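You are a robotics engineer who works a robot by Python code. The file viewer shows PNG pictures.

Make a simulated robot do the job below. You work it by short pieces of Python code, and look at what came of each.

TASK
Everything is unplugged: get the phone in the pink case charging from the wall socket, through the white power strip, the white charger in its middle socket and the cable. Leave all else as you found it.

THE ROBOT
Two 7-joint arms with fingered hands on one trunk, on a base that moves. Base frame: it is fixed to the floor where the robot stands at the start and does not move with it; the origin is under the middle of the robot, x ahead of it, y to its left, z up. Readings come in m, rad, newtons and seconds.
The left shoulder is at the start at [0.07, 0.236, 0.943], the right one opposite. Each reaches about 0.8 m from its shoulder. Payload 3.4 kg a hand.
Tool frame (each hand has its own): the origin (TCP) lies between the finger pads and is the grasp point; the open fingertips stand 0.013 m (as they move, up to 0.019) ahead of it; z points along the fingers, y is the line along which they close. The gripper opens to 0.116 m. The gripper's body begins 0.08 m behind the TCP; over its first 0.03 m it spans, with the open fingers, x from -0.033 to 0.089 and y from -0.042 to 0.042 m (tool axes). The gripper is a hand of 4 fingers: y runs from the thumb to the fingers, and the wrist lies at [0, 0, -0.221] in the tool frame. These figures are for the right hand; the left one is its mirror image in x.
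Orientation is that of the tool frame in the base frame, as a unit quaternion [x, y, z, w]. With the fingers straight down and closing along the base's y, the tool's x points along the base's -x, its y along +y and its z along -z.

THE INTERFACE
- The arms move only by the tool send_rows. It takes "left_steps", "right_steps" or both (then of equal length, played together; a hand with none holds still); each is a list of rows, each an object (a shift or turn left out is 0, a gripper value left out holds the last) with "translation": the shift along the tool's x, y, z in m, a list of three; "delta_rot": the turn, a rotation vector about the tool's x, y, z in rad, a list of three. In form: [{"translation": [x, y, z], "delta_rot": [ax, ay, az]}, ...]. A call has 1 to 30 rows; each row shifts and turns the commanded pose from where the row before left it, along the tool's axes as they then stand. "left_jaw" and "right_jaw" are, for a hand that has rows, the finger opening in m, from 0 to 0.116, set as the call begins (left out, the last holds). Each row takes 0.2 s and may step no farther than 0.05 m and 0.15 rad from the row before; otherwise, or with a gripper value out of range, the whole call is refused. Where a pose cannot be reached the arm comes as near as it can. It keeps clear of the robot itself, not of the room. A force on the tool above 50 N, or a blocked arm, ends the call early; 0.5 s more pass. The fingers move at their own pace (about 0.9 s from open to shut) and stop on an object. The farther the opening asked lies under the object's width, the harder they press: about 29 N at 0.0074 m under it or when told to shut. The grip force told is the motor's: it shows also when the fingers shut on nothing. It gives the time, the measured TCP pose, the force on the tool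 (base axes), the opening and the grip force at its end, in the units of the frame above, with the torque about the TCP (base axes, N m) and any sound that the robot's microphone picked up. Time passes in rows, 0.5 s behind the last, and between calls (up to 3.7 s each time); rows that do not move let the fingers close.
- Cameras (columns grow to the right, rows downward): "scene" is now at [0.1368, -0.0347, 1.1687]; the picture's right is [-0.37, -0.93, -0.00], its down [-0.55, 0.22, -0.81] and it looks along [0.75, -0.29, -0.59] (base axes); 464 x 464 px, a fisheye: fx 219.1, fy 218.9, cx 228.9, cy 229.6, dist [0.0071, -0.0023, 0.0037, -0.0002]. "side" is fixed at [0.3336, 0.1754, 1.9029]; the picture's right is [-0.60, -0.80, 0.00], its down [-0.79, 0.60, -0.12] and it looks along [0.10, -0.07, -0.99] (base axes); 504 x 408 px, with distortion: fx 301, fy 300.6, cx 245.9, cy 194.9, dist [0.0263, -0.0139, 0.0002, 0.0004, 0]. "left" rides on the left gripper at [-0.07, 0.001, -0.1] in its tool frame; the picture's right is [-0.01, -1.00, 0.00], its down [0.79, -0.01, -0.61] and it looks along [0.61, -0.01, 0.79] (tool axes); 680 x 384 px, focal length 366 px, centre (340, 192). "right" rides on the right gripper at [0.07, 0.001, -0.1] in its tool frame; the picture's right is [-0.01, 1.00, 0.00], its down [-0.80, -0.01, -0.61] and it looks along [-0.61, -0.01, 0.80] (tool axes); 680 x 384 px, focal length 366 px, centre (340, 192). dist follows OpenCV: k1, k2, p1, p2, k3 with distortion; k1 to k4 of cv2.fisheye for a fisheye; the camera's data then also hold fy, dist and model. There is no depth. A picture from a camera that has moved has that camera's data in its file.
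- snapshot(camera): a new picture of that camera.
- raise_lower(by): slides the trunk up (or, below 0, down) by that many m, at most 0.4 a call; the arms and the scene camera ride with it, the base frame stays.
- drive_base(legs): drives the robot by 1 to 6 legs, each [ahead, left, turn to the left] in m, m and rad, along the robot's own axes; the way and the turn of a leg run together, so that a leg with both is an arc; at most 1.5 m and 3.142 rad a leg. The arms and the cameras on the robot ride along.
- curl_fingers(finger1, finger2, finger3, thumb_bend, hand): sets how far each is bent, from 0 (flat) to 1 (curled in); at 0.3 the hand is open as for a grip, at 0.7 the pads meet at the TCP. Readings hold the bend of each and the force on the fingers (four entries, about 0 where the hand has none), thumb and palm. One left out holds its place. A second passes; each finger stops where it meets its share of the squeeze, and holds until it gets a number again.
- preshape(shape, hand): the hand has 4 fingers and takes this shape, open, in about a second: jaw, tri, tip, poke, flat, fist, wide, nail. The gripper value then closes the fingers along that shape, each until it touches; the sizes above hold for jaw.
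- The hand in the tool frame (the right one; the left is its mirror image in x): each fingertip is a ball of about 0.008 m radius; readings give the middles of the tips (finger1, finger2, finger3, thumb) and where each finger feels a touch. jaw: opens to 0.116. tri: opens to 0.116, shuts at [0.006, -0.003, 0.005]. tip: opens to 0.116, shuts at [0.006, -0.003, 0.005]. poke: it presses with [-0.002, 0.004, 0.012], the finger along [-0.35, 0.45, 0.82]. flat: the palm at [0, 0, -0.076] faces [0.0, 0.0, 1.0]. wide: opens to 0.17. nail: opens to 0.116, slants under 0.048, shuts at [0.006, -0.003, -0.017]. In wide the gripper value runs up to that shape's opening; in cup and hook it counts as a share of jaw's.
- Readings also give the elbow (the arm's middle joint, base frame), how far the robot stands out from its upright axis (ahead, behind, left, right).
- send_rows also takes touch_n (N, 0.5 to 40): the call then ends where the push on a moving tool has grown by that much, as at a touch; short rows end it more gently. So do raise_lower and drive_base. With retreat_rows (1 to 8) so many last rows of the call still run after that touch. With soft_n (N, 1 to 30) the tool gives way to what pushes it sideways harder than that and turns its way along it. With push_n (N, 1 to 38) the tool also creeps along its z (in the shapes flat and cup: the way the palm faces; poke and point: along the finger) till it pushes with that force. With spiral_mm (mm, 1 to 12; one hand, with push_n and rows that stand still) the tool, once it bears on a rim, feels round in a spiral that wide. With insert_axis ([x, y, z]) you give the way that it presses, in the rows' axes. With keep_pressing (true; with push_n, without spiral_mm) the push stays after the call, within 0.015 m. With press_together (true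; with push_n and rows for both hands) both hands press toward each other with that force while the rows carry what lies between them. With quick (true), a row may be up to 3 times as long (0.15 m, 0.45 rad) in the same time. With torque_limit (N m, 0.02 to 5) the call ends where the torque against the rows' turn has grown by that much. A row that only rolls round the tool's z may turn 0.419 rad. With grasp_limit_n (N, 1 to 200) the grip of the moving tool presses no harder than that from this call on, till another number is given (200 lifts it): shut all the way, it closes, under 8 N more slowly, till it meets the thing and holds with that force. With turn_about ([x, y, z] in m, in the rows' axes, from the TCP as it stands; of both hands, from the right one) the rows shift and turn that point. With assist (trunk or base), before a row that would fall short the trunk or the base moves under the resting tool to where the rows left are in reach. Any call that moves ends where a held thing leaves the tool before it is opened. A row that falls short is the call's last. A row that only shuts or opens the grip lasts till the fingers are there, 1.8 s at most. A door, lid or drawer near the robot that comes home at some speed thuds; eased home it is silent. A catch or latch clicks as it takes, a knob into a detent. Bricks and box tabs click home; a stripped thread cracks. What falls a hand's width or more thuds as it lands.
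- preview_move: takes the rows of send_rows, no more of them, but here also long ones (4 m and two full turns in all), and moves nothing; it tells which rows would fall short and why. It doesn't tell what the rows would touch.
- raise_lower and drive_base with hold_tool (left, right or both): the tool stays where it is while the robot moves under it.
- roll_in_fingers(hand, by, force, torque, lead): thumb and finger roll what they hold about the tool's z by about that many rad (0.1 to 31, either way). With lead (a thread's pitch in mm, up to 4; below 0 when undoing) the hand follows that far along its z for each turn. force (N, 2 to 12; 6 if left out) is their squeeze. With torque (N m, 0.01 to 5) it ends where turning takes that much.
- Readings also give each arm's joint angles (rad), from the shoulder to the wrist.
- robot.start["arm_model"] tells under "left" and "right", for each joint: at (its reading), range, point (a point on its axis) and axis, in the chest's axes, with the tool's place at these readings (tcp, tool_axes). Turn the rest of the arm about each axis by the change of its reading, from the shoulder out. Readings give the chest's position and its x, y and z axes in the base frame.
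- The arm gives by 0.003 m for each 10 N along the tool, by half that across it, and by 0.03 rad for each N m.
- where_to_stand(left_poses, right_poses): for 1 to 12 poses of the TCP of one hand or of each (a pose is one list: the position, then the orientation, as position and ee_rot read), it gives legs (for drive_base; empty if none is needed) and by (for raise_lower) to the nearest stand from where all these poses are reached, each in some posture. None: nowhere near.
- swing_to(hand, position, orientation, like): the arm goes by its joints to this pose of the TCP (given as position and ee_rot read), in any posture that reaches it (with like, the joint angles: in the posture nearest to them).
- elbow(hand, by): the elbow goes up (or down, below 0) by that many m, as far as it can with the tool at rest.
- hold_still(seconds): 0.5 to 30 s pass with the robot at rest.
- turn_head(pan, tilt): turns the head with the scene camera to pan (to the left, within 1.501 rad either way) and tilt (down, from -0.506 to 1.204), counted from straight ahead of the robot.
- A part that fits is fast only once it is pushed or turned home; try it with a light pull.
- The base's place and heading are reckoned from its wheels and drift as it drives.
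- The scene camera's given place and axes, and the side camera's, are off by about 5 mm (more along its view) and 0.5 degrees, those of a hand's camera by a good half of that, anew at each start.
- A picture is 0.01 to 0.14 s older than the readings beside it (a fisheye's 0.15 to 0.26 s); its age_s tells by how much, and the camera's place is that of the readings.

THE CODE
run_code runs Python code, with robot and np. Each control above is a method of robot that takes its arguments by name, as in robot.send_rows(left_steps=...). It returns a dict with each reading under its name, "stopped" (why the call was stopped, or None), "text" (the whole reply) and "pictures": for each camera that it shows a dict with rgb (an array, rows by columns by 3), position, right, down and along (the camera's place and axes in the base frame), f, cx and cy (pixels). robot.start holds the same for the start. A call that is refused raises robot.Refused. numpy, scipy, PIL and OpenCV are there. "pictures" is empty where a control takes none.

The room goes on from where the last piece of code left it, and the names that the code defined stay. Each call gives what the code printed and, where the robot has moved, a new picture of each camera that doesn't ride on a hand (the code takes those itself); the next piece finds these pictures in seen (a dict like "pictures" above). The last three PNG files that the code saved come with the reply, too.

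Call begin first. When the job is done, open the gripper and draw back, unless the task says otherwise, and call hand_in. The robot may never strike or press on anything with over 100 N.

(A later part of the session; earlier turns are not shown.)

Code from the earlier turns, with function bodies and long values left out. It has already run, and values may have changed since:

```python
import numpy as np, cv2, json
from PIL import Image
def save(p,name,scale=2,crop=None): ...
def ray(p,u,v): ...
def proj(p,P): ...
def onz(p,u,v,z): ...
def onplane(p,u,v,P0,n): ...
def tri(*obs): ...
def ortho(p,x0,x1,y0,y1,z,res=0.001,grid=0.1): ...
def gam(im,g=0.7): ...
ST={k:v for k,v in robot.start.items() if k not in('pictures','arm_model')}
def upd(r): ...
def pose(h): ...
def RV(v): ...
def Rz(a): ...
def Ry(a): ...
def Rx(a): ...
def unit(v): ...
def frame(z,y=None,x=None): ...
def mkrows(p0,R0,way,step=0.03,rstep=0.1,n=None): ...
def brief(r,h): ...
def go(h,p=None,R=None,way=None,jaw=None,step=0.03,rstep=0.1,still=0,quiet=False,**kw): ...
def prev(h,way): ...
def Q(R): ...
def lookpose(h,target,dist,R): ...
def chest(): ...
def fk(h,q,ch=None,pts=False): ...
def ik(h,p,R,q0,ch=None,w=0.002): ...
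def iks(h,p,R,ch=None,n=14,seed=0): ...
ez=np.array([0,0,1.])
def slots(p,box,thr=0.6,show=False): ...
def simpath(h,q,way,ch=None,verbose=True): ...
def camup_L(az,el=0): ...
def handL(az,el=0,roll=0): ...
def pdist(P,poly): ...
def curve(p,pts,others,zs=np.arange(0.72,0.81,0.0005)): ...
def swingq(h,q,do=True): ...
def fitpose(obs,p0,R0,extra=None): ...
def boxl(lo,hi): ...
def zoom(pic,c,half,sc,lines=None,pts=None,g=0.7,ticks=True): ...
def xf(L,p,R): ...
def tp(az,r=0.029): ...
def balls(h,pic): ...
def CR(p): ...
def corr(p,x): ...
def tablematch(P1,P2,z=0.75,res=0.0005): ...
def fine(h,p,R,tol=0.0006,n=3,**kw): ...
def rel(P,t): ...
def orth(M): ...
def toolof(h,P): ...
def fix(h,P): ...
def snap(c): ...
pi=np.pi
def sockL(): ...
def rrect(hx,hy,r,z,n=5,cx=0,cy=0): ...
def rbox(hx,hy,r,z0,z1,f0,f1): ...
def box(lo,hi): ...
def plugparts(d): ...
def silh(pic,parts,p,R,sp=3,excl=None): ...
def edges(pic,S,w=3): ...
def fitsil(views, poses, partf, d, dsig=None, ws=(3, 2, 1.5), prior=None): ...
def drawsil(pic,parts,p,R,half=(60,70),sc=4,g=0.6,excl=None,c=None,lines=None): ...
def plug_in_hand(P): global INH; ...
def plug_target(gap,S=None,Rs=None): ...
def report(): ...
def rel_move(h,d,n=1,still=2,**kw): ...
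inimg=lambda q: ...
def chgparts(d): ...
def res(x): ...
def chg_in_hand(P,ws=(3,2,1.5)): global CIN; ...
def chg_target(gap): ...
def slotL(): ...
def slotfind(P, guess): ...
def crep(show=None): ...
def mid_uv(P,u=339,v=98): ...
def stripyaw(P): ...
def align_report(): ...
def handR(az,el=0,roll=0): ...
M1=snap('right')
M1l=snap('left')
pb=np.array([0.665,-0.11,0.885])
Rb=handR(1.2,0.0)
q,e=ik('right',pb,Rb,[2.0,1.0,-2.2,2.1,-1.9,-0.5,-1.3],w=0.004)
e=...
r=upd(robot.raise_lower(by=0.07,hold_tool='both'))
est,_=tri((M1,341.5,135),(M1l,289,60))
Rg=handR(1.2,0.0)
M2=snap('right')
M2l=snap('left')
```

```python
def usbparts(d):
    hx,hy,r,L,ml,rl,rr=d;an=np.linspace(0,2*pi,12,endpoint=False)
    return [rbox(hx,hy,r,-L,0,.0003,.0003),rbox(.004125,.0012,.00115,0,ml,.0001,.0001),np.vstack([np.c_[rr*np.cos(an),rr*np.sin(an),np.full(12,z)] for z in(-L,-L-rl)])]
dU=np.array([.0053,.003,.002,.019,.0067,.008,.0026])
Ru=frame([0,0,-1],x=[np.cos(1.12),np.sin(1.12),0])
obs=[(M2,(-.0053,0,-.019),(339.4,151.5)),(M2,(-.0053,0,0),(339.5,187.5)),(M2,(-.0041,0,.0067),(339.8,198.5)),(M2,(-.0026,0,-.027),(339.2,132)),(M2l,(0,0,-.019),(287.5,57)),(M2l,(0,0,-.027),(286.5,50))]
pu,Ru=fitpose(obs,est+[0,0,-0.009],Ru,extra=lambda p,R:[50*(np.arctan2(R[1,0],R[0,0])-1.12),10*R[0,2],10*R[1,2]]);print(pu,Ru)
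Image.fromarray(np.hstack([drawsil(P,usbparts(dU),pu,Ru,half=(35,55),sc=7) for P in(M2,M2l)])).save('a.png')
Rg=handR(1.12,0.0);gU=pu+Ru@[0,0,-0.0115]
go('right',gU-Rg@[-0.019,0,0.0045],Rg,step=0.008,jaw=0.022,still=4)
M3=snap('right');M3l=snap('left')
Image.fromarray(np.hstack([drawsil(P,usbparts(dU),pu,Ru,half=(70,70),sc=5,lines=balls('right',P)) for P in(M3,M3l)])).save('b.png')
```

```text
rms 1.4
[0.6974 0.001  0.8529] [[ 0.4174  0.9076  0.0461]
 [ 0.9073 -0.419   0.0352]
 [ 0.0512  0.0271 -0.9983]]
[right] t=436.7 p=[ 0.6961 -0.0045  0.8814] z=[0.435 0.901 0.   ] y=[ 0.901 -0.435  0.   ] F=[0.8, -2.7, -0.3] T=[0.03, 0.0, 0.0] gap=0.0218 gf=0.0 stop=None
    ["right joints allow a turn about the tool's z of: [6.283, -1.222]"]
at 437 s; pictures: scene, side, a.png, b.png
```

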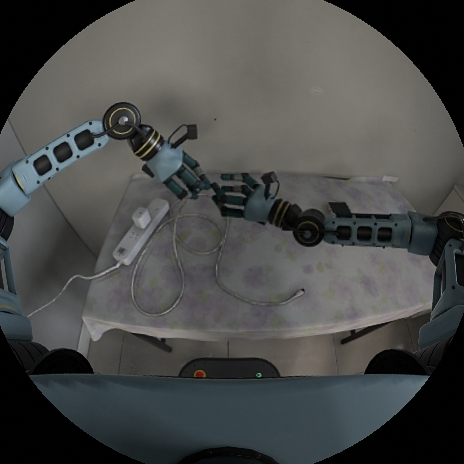

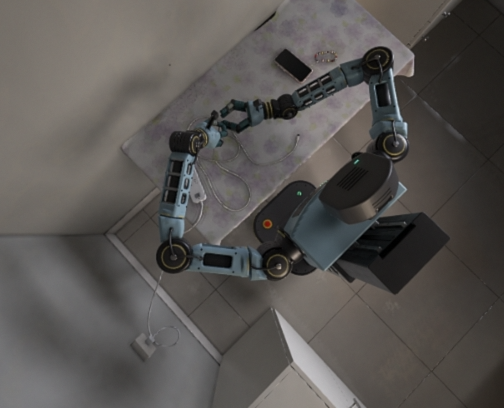

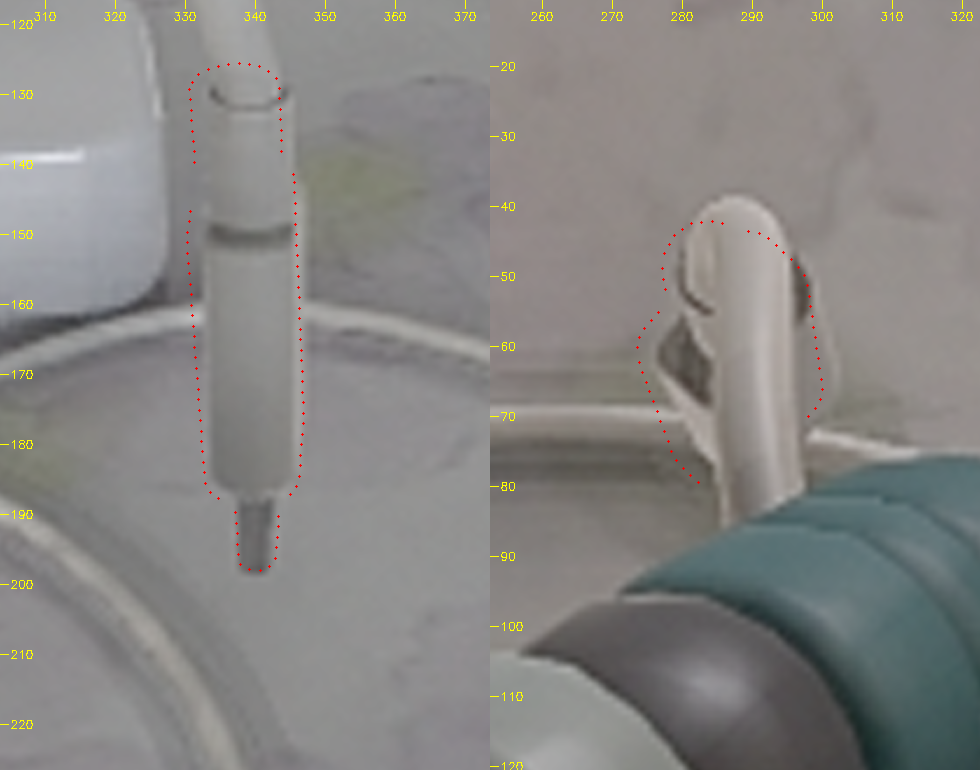

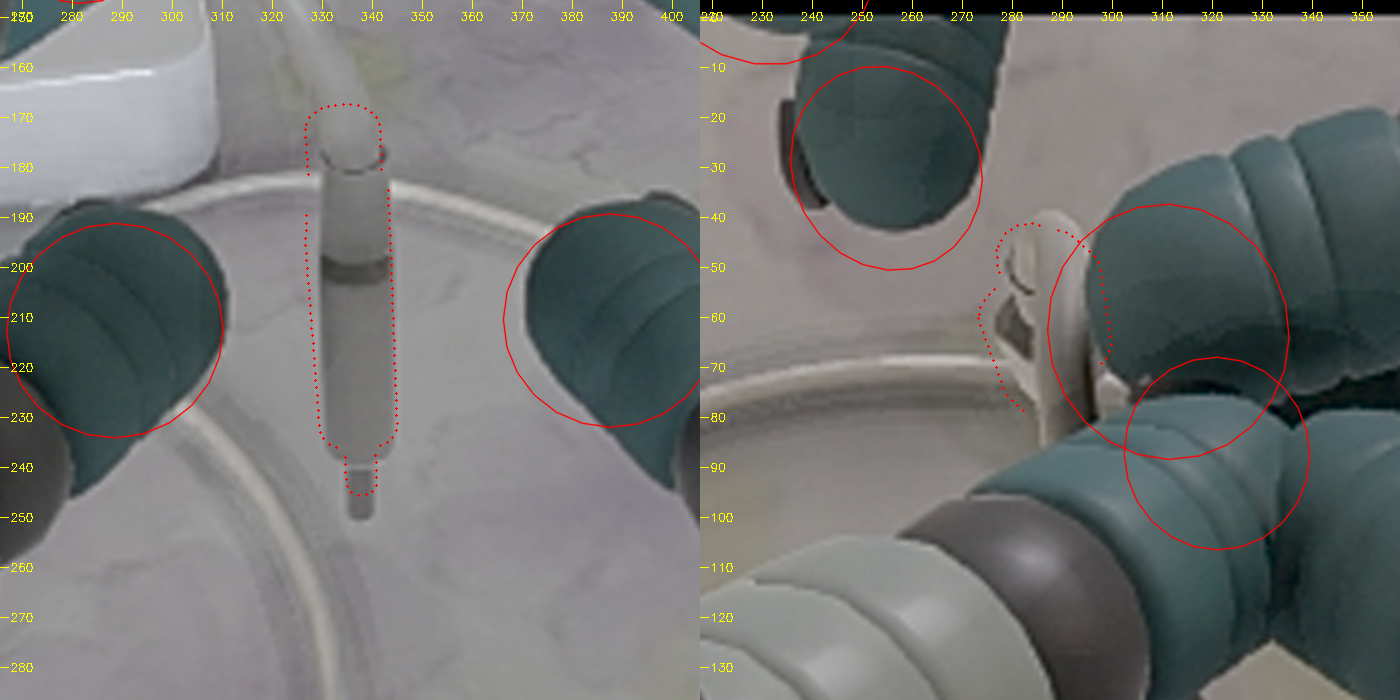

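```python
def tipsw(h):
    p,R=pose(h);return np.array([p+R@np.array(t) for t in ST[h+'_fingertips']])
TL,TR=tipsw('left'),tipsw('right');print(TL,TR);print(np.linalg.norm(TL[:,None]-TR[None],axis=2).round(3))
r=upd(robot.hold_still(seconds=1));print(ST['right_force'],ST['left_force'],ST['right_finger forces'],ST['left_finger forces'])
save(gam(snap('right')['rgb']),'a.png',2)
```

```text
[[0.6749 0.0203 0.9091]
 [0.6677 0.0519 0.8888]
 [0.6545 0.0475 0.8887]
 [0.6646 0.0188 0.9082]] [[ 0.714  -0.0093  0.9009]
 [ 0.7139 -0.0086  0.8621]
 [ 0.6802  0.0067  0.8623]
 [ 0.6816  0.0076  0.8988]]
[[0.05  0.068 0.049 0.018]
 [0.078 0.081 0.054 0.047]
 [0.083 0.086 0.055 0.049]
 [0.057 0.073 0.05  0.022]]
[1.2, -2.7, -1.4] [-2.0, 2.6, -0.9] [0.0, 0.0, 0.0, 0.1, 0.0, 0.1] [0.0, 0.1, 0.0, 0.0, 0.1, 0.0]
at 440 s; pictures: scene, side, a.png
```

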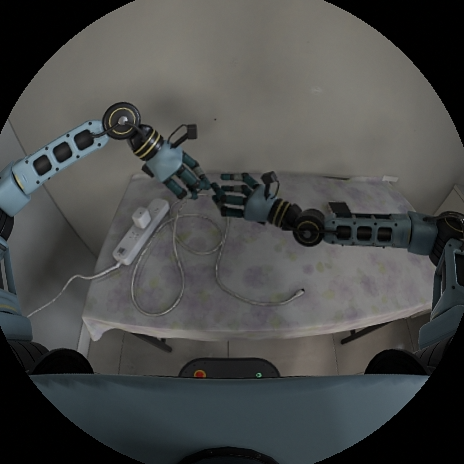

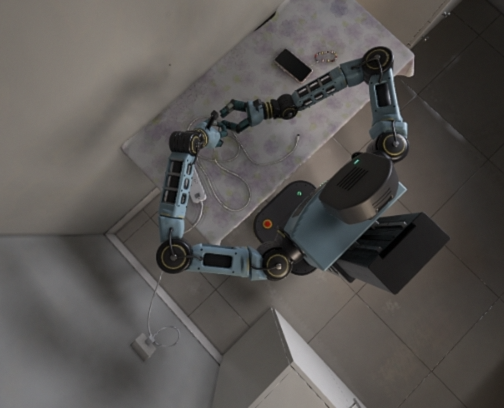

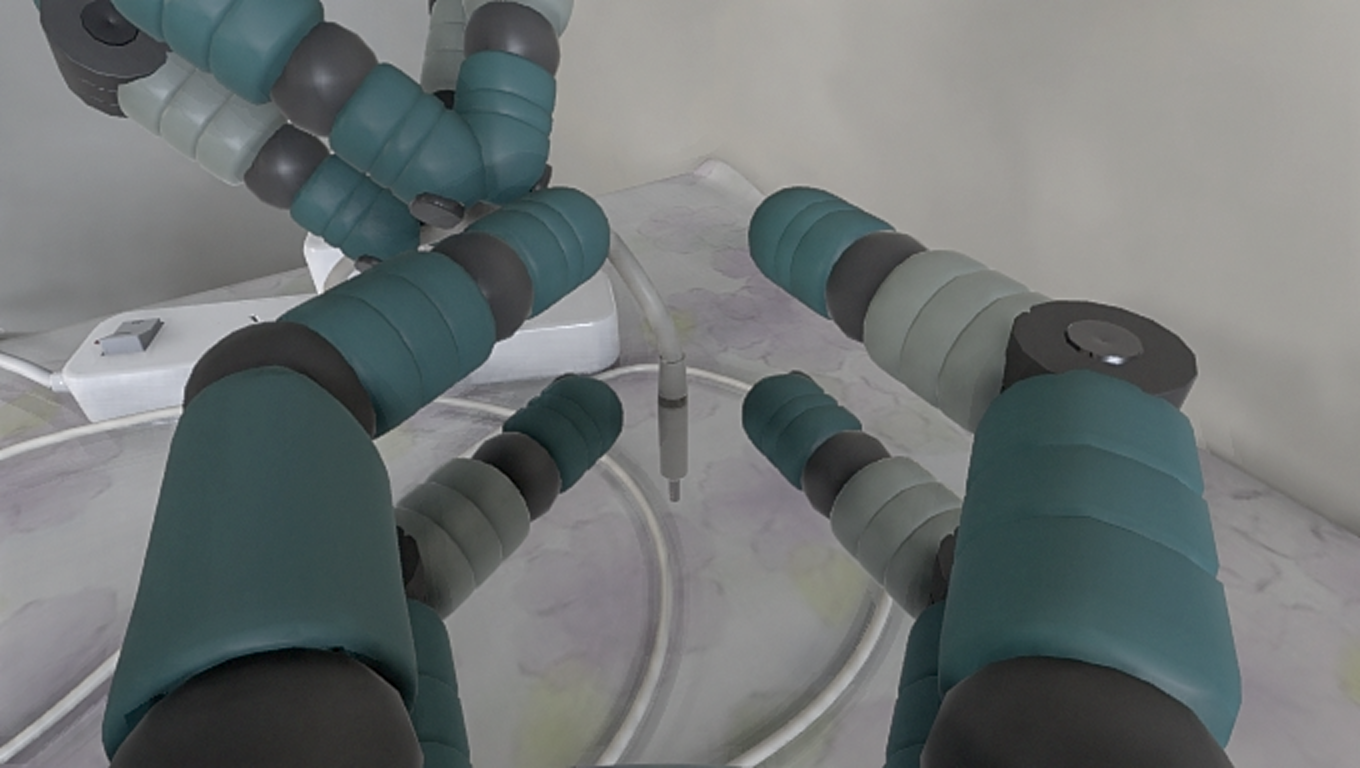

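```python
import inspect
A=snap('left');B=snap('right')
save(A['rgb'],'a.png',1.5);save(B['rgb'],'b.png',1.5)
print(pose('left'),pose('right'))
print(ST.keys())
```

```text
(array([0.6643, 0.0382, 0.9044]), array([[-0.2239,  0.9628,  0.1514],
       [ 0.7924,  0.2703, -0.5468],
       [-0.5674, -0.0025, -0.8235]])) (array([ 0.6953, -0.0051,  0.8818]), array([[-0.0003,  0.9001,  0.4357],
       [-0.001 , -0.4357,  0.9001],
       [ 1.    , -0.0002,  0.001 ]]))
dict_keys(['stopped', 'text', 'time_s', 'left_position', 'left_ee_rot', 'left_force', 'left_torque', 'left_finger_gap', 'left_finger_force', 'left_shape', 'left_bend', 'left_finger forces', 'left_fingertips', 'left_joint angles', 'left_elbow', 'right_position', 'right_ee_rot', 'right_force', 'right_torque', 'right_finger_gap', 'right_finger_force', 'right_shape', 'right_bend', 'right_finger forces', 'right_fingertips', 'right_joint angles', 'right_elbow', 'trunk travel left (down, up)', 'robot x, y, heading', 'stands out', 'chest position', 'chest axes', 'head pan, tilt', "left joints allow a turn about the tool's z of", 'right hand out of reach, approached as far as the arm can', "right joints allow a turn about the tool's z of", 'left_mean force', 'right_mean force', 'left hand out of reach, approached as far as the arm can', 'left_derived', 'right_derived', 'left_touch', 'stopped in row 4 (left hand)', 'heard', 'stopped in row 11 (left hand)', 'stopped in row 5 (left hand)', 'stopped in row 6 (left hand)', 'stopped in row 7 (left hand)', 'the left tool went since the first touch', 'right_touch'])
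at 442 s; pictures: a.png, b.png
```

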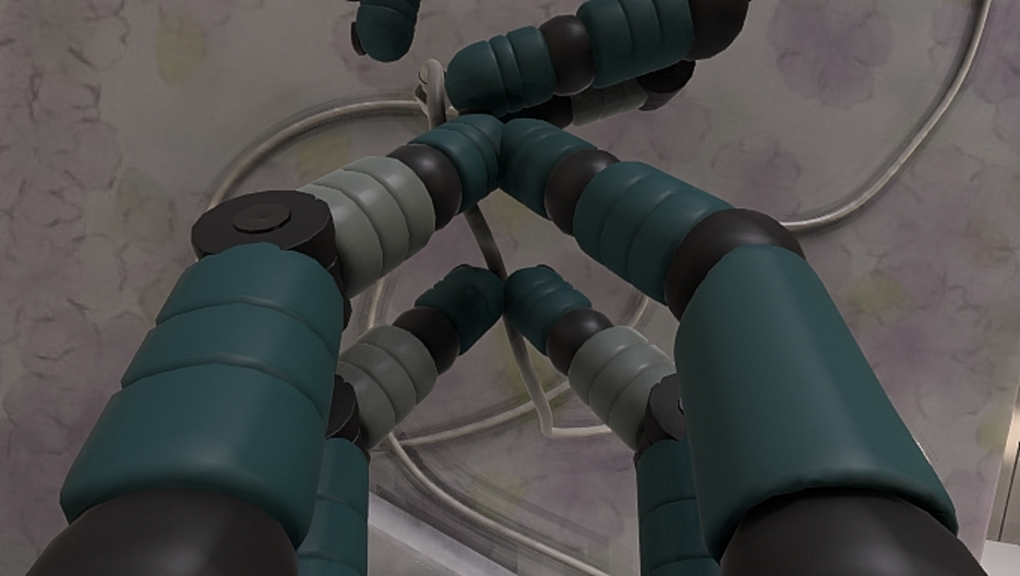

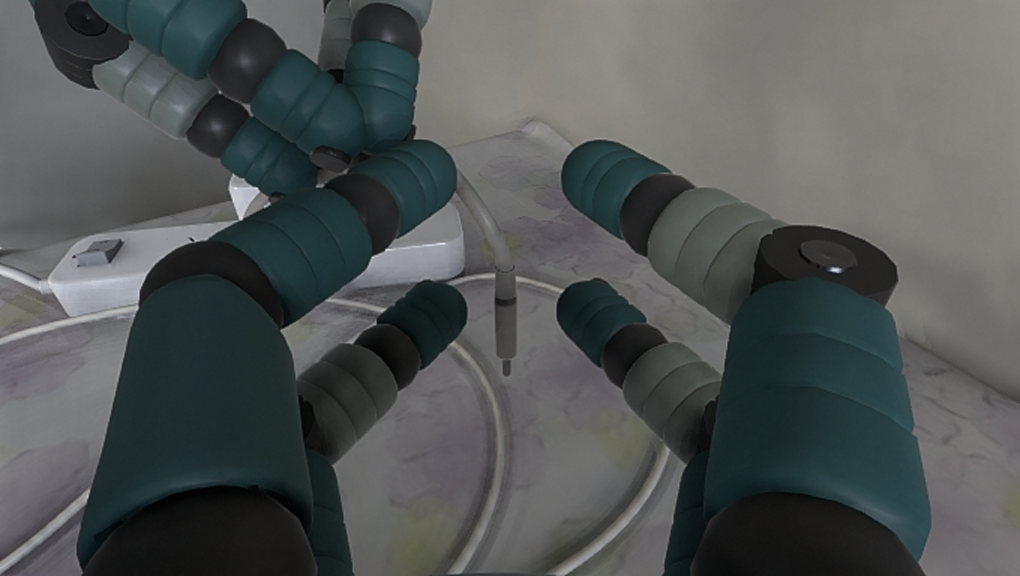

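```python
p,R=pose('right')
r=rel_move('right',-0.002*ez-0.001*R[:,1],1,4,right_jaw=0.014)
print(ST['right_finger forces'],ST['left_finger forces'],ST['left_force'])
A=snap('left');B=snap('right')
save(zoom(A,(300,70),(90,70),5,g=0.6),'a.png')
save(zoom(B,(338,190),(90,90),5,lines=balls('right',B),g=0.7),'b.png')
print(tipsw('right'),tipsw('left'),dU)
```

```text
[right] t=445.4 p=[ 0.6953 -0.0039  0.879 ] z=[0.433 0.901 0.   ] y=[ 0.901 -0.433  0.002] F=[-0.7, -0.2, 0.7] T=[0.0, 0.01, 0.0] gap=0.0141 gf=0.1 stop=None
    ["right joints allow a turn about the tool's z of: [6.283, -1.222]"]
[0.0, 0.1, 0.0, 0.0, 0.0, 0.0] [0.0, 0.0, 0.1, 0.1, 0.1, 0.0] [0.1, -0.7, -0.9]
[[ 0.7104 -0.006   0.8997]
 [ 0.7118 -0.0059  0.8619]
 [ 0.683   0.0074  0.8608]
 [ 0.6838  0.0074  0.9001]] [[0.6746 0.0208 0.9087]
 [0.6674 0.0524 0.8885]
 [0.6542 0.048  0.8884]
 [0.6644 0.0193 0.9079]] [0.0053 0.003  0.002  0.019  0.0067 0.008  0.0026]
at 446 s; pictures: scene, side, a.png, b.png
```

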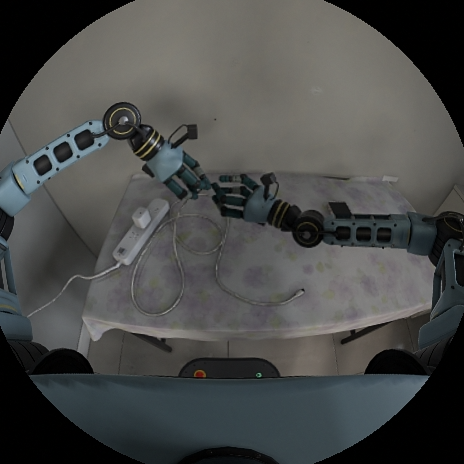

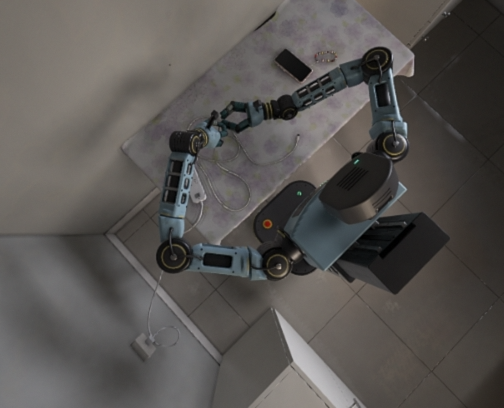

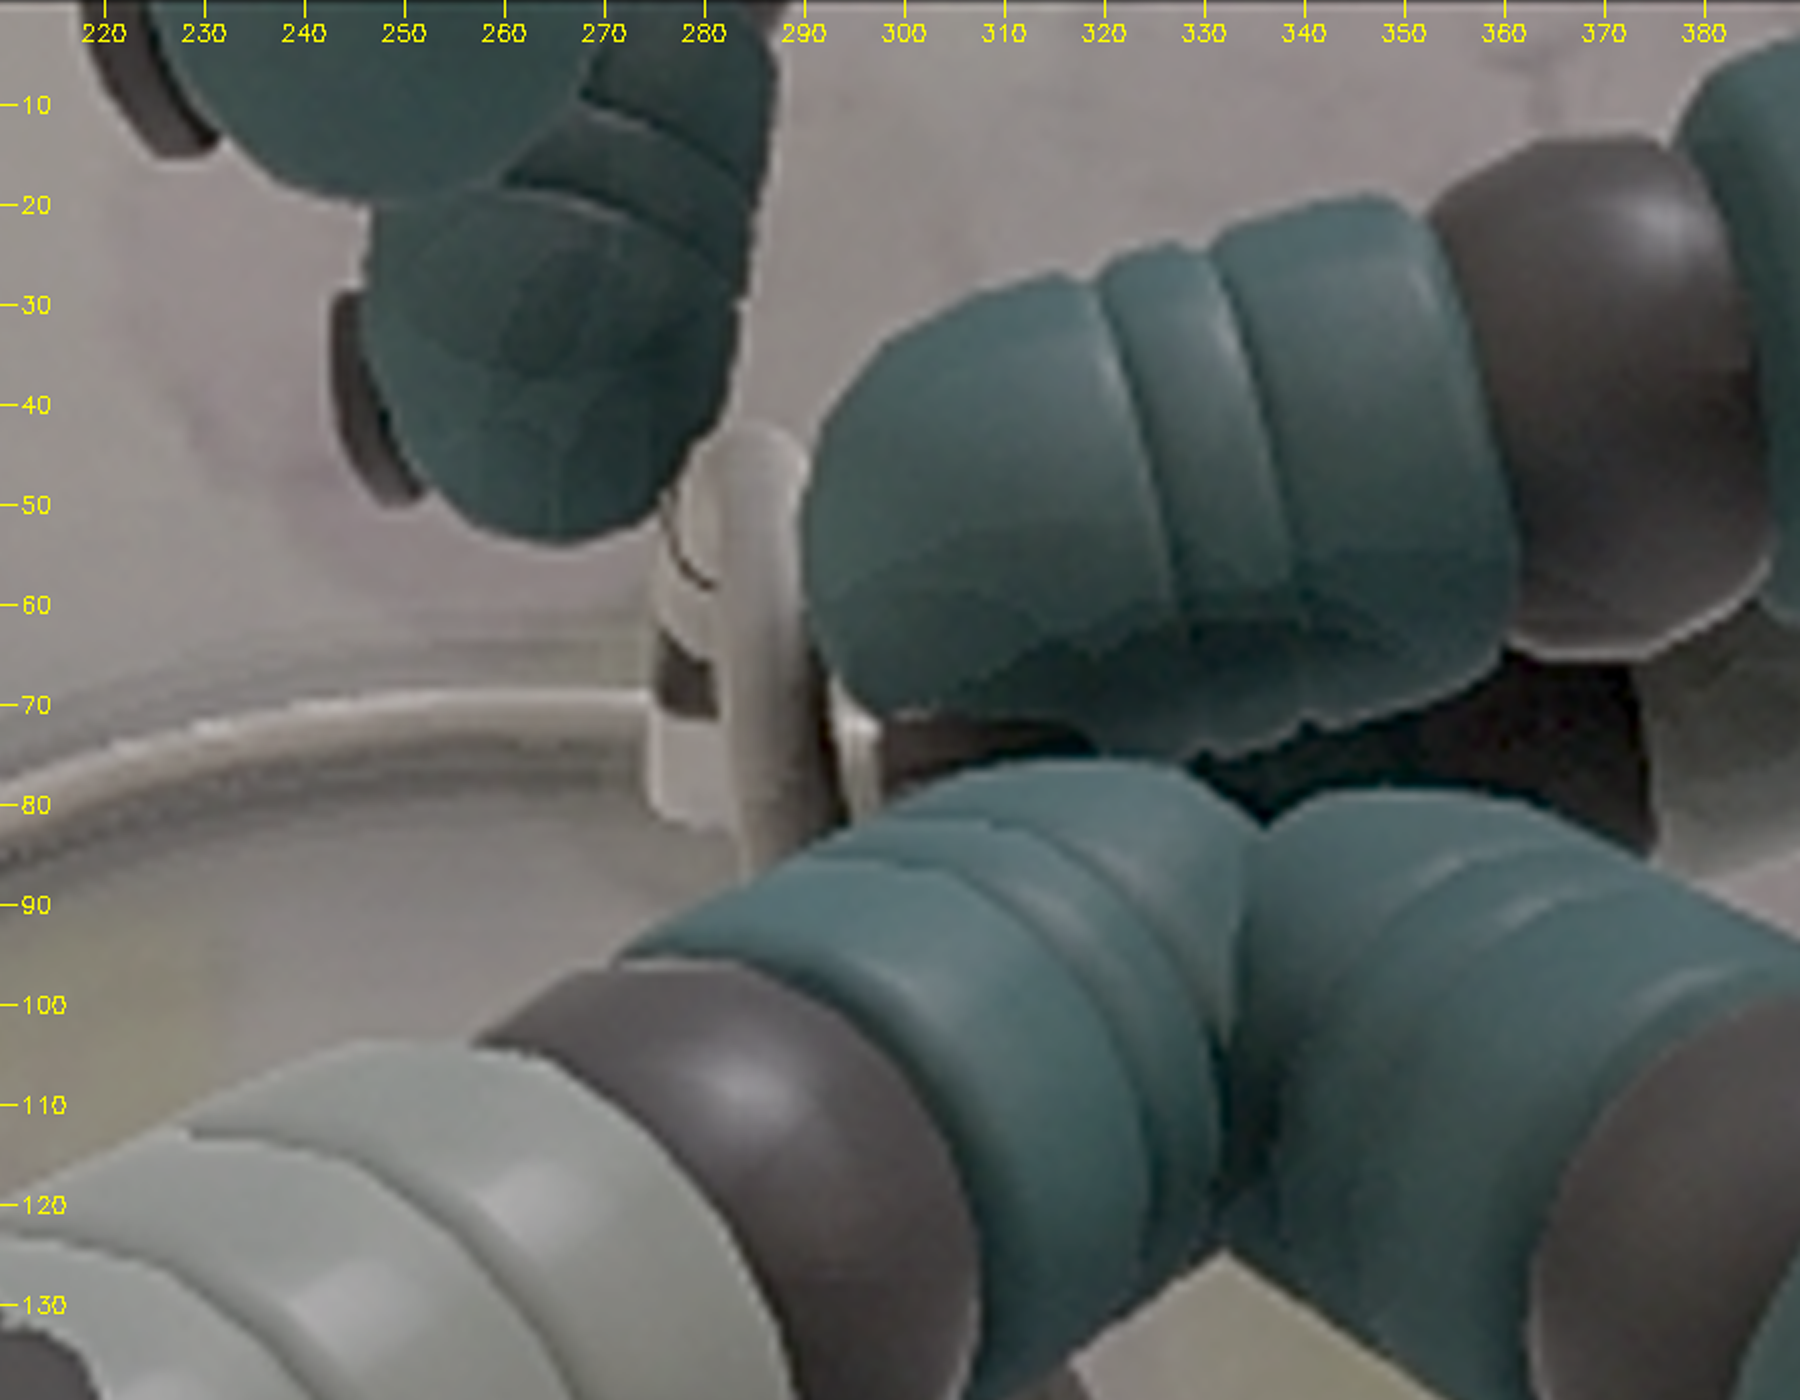

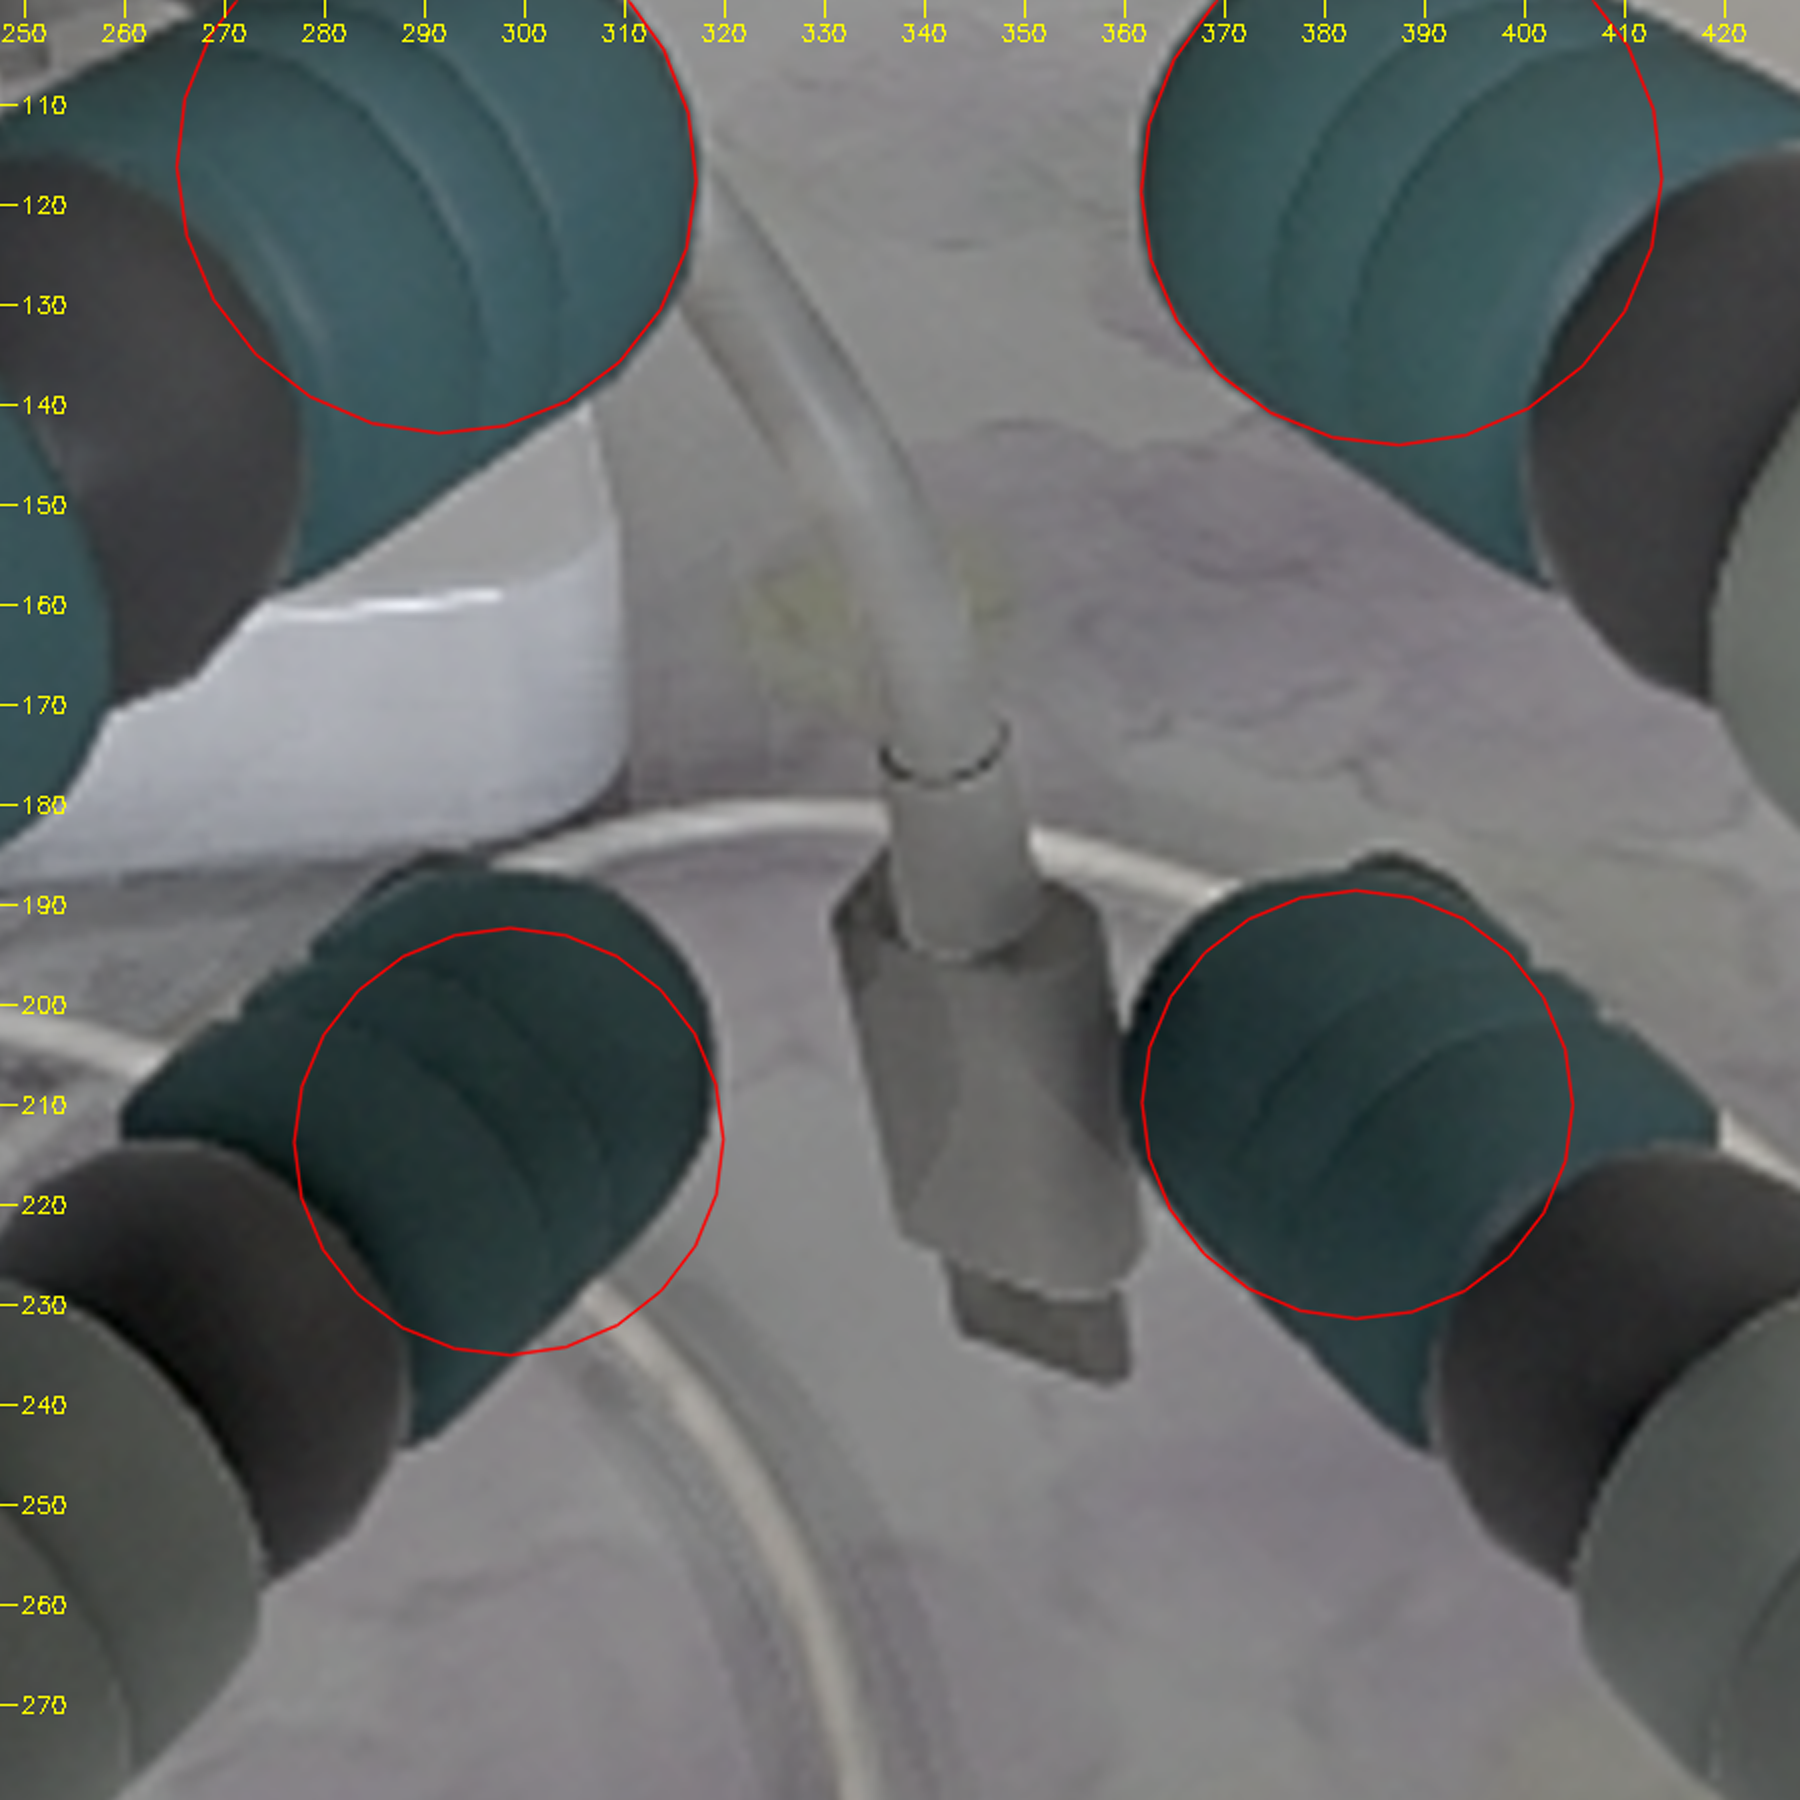

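```python
ims=[]
for i in range(4):
    upd(robot.hold_still(seconds=1.0))
    B=snap('right');ims.append(zoom(B,(340,190),(50,70),4,g=0.7))
save(np.hstack(ims),'b.png')
A=snap('left')
save(zoom(A,(290,65),(50,45),6,g=0.6),'a.png')
```

```text
at 454 s; pictures: scene, side, a.png
```

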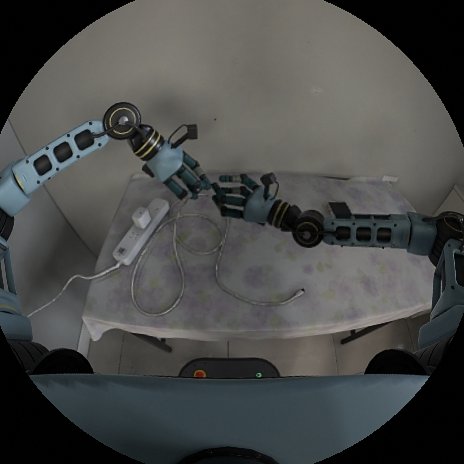

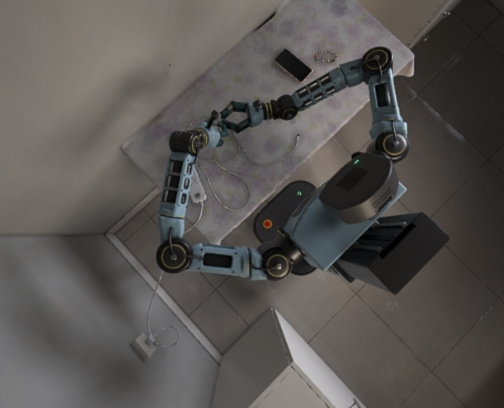

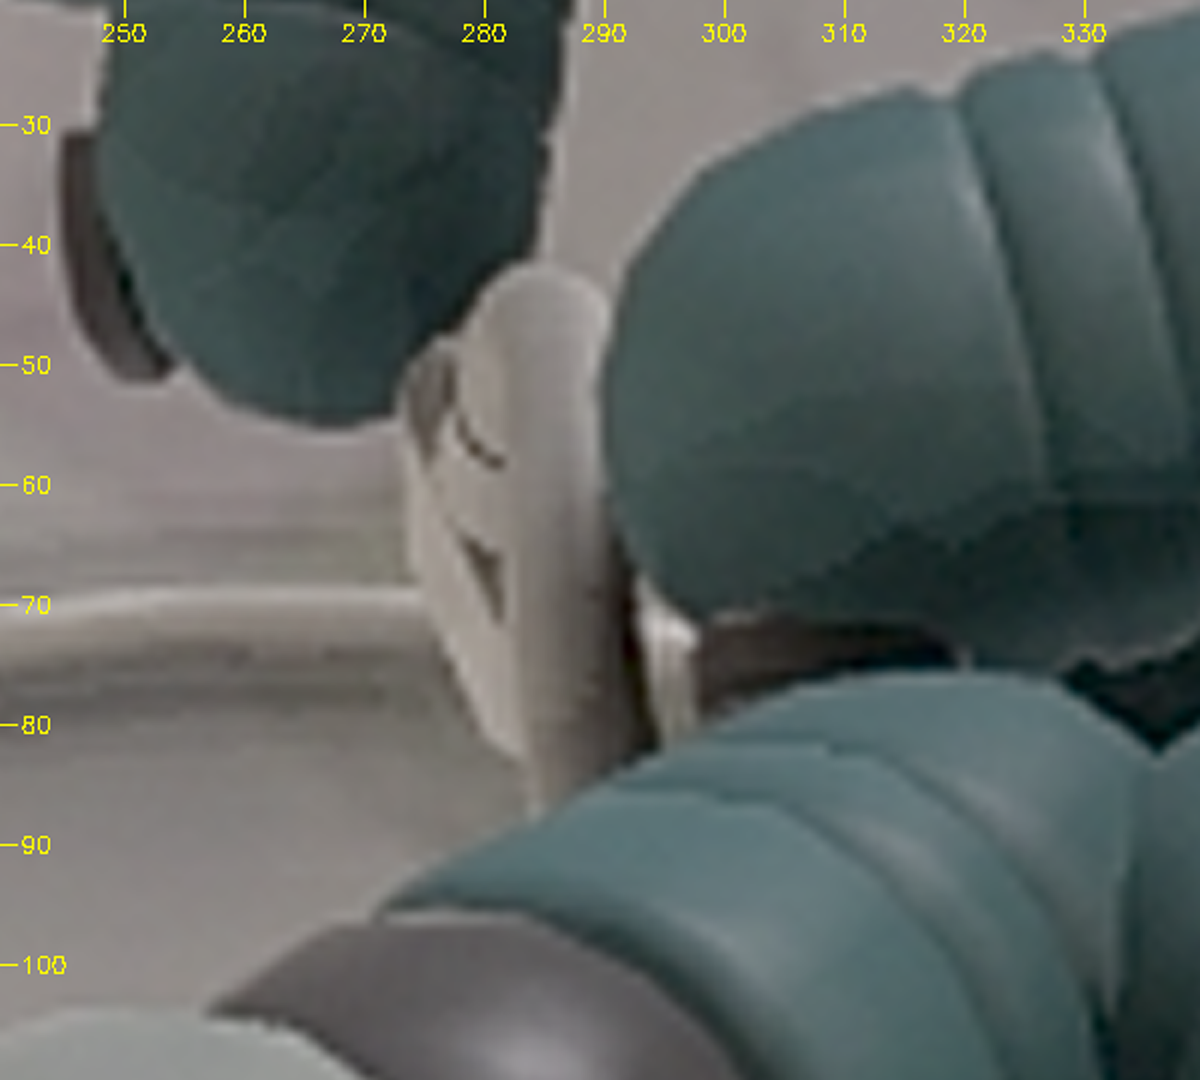

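```python
save(np.hstack([cv2.resize(i,None,fx=0.5,fy=0.5,interpolation=cv2.INTER_AREA) for i in ims]),'c.png')
```

```text
at 454 s; pictures: c.png
```

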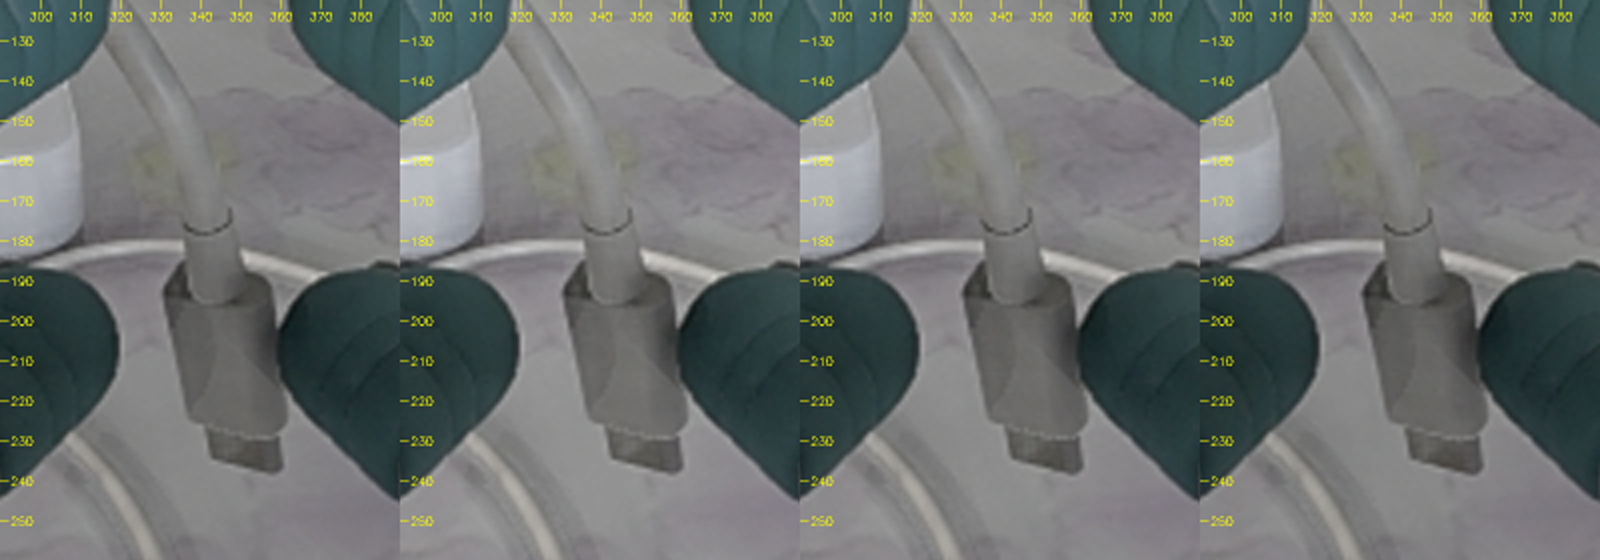

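```python
print(ST['right_bend'])
r=upd(robot.curl_fingers(finger1=0.5,thumb_bend=0.5,hand='right'));brief(r,'right')
print(ST['right_finger forces'],ST['left_finger forces'],ST['left_force'],ST['right_bend'])
upd(robot.hold_still(seconds=1.5))
A=snap('left');B=snap('right')
save(zoom(A,(300,70),(90,70),5,g=0.6),'a.png',1)
save(zoom(B,(338,170),(110,100),4,lines=balls('right',B),g=0.7),'b.png',1)
print(tipsw('right'),tipsw('left'))
```

```text
[0.65, 0.65, 0.65, 0.65]
[right] t=456.9 p=[ 0.6952 -0.005   0.8794] z=[ 0.438  0.899 -0.001] y=[ 0.899 -0.438 -0.001] F=[5.5, -1.9, -1.4] T=[-0.02, 0.07, -0.05] gap=0.0513 gf=0.1 stop=None
[0.0, 0.0, 0.1, 0.0, 0.0, 0.0] [0.0, 0.0, 0.0, 0.1, 0.0, 0.1] [-5.0, 1.9, 1.8] [0.51, 0.65, 0.65, 0.54]
[[ 0.7303 -0.0164  0.8987]
 [ 0.7111 -0.0082  0.8605]
 [ 0.6837  0.005   0.8595]
 [ 0.6693  0.0116  0.897 ]] [[0.6733 0.0212 0.9091]
 [0.6661 0.0527 0.8889]
 [0.6528 0.0484 0.8888]
 [0.6631 0.0203 0.9097]]
at 459 s; pictures: scene, side, a.png, b.png
```

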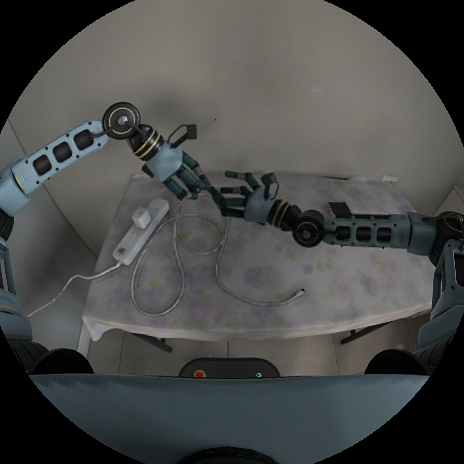

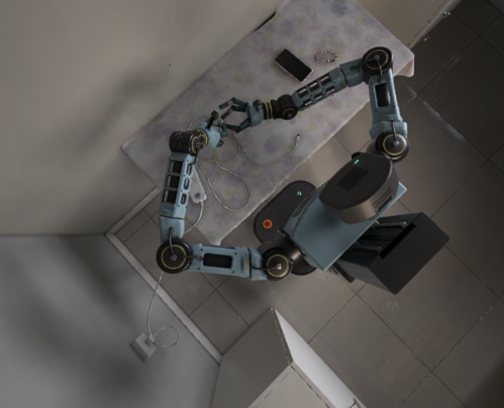

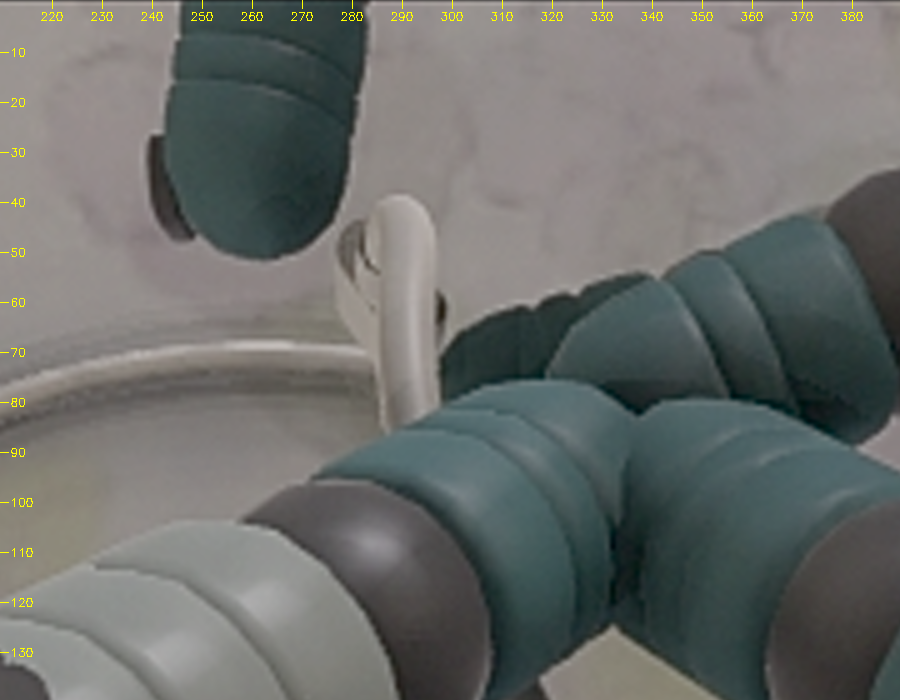

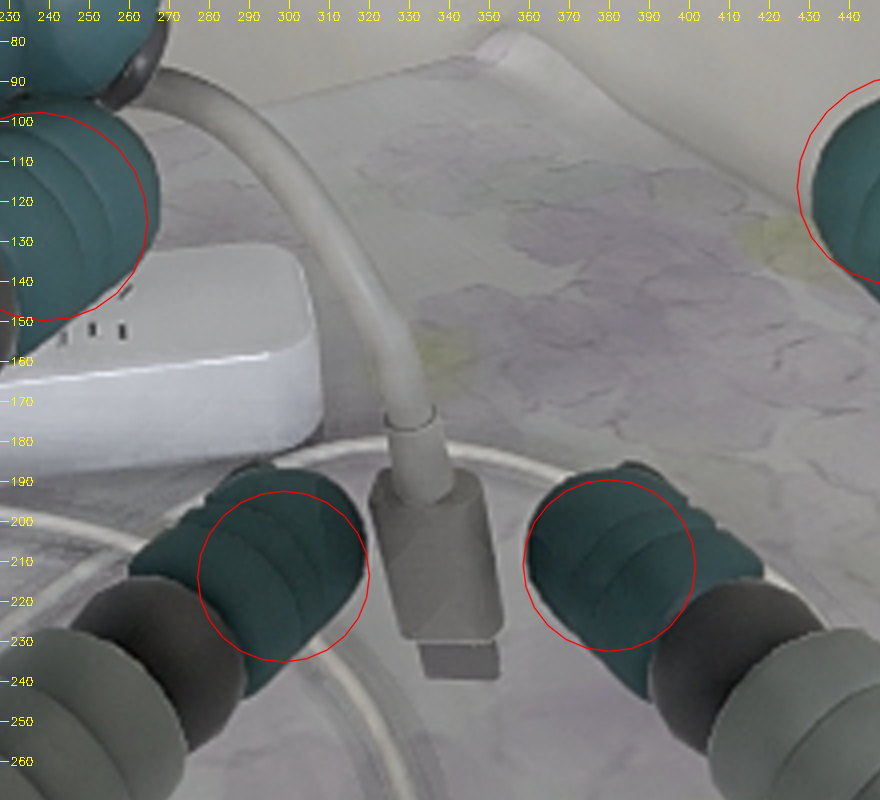

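```python
p,R=pose('right')
r=rel_move('right',-0.035*R[:,2],5,2)
print(ST['left_force'])
ims=[]
for i in range(4):
    upd(robot.hold_still(seconds=2.0))
    B=snap('right');ims.append(zoom(B,(330,120),(60,90),3,g=0.7))
save(np.hstack(ims),'b.png',1)
A=snap('left')
save(A,'a.png',1.5)
```

```text
[right] t=462.3 p=[ 0.679  -0.0372  0.8781] z=[0.435 0.901 0.   ] y=[ 0.901 -0.435  0.   ] F=[-0.3, -0.4, -0.2] T=[-0.01, 0.0, 0.02] gap=0.0586 gf=0.1 stop=None
    ["right joints allow a turn about the tool's z of: [6.283, -1.047]"]
[0.3, -0.5, 0.5]
at 472 s; pictures: scene, side, b.png, a.png
```

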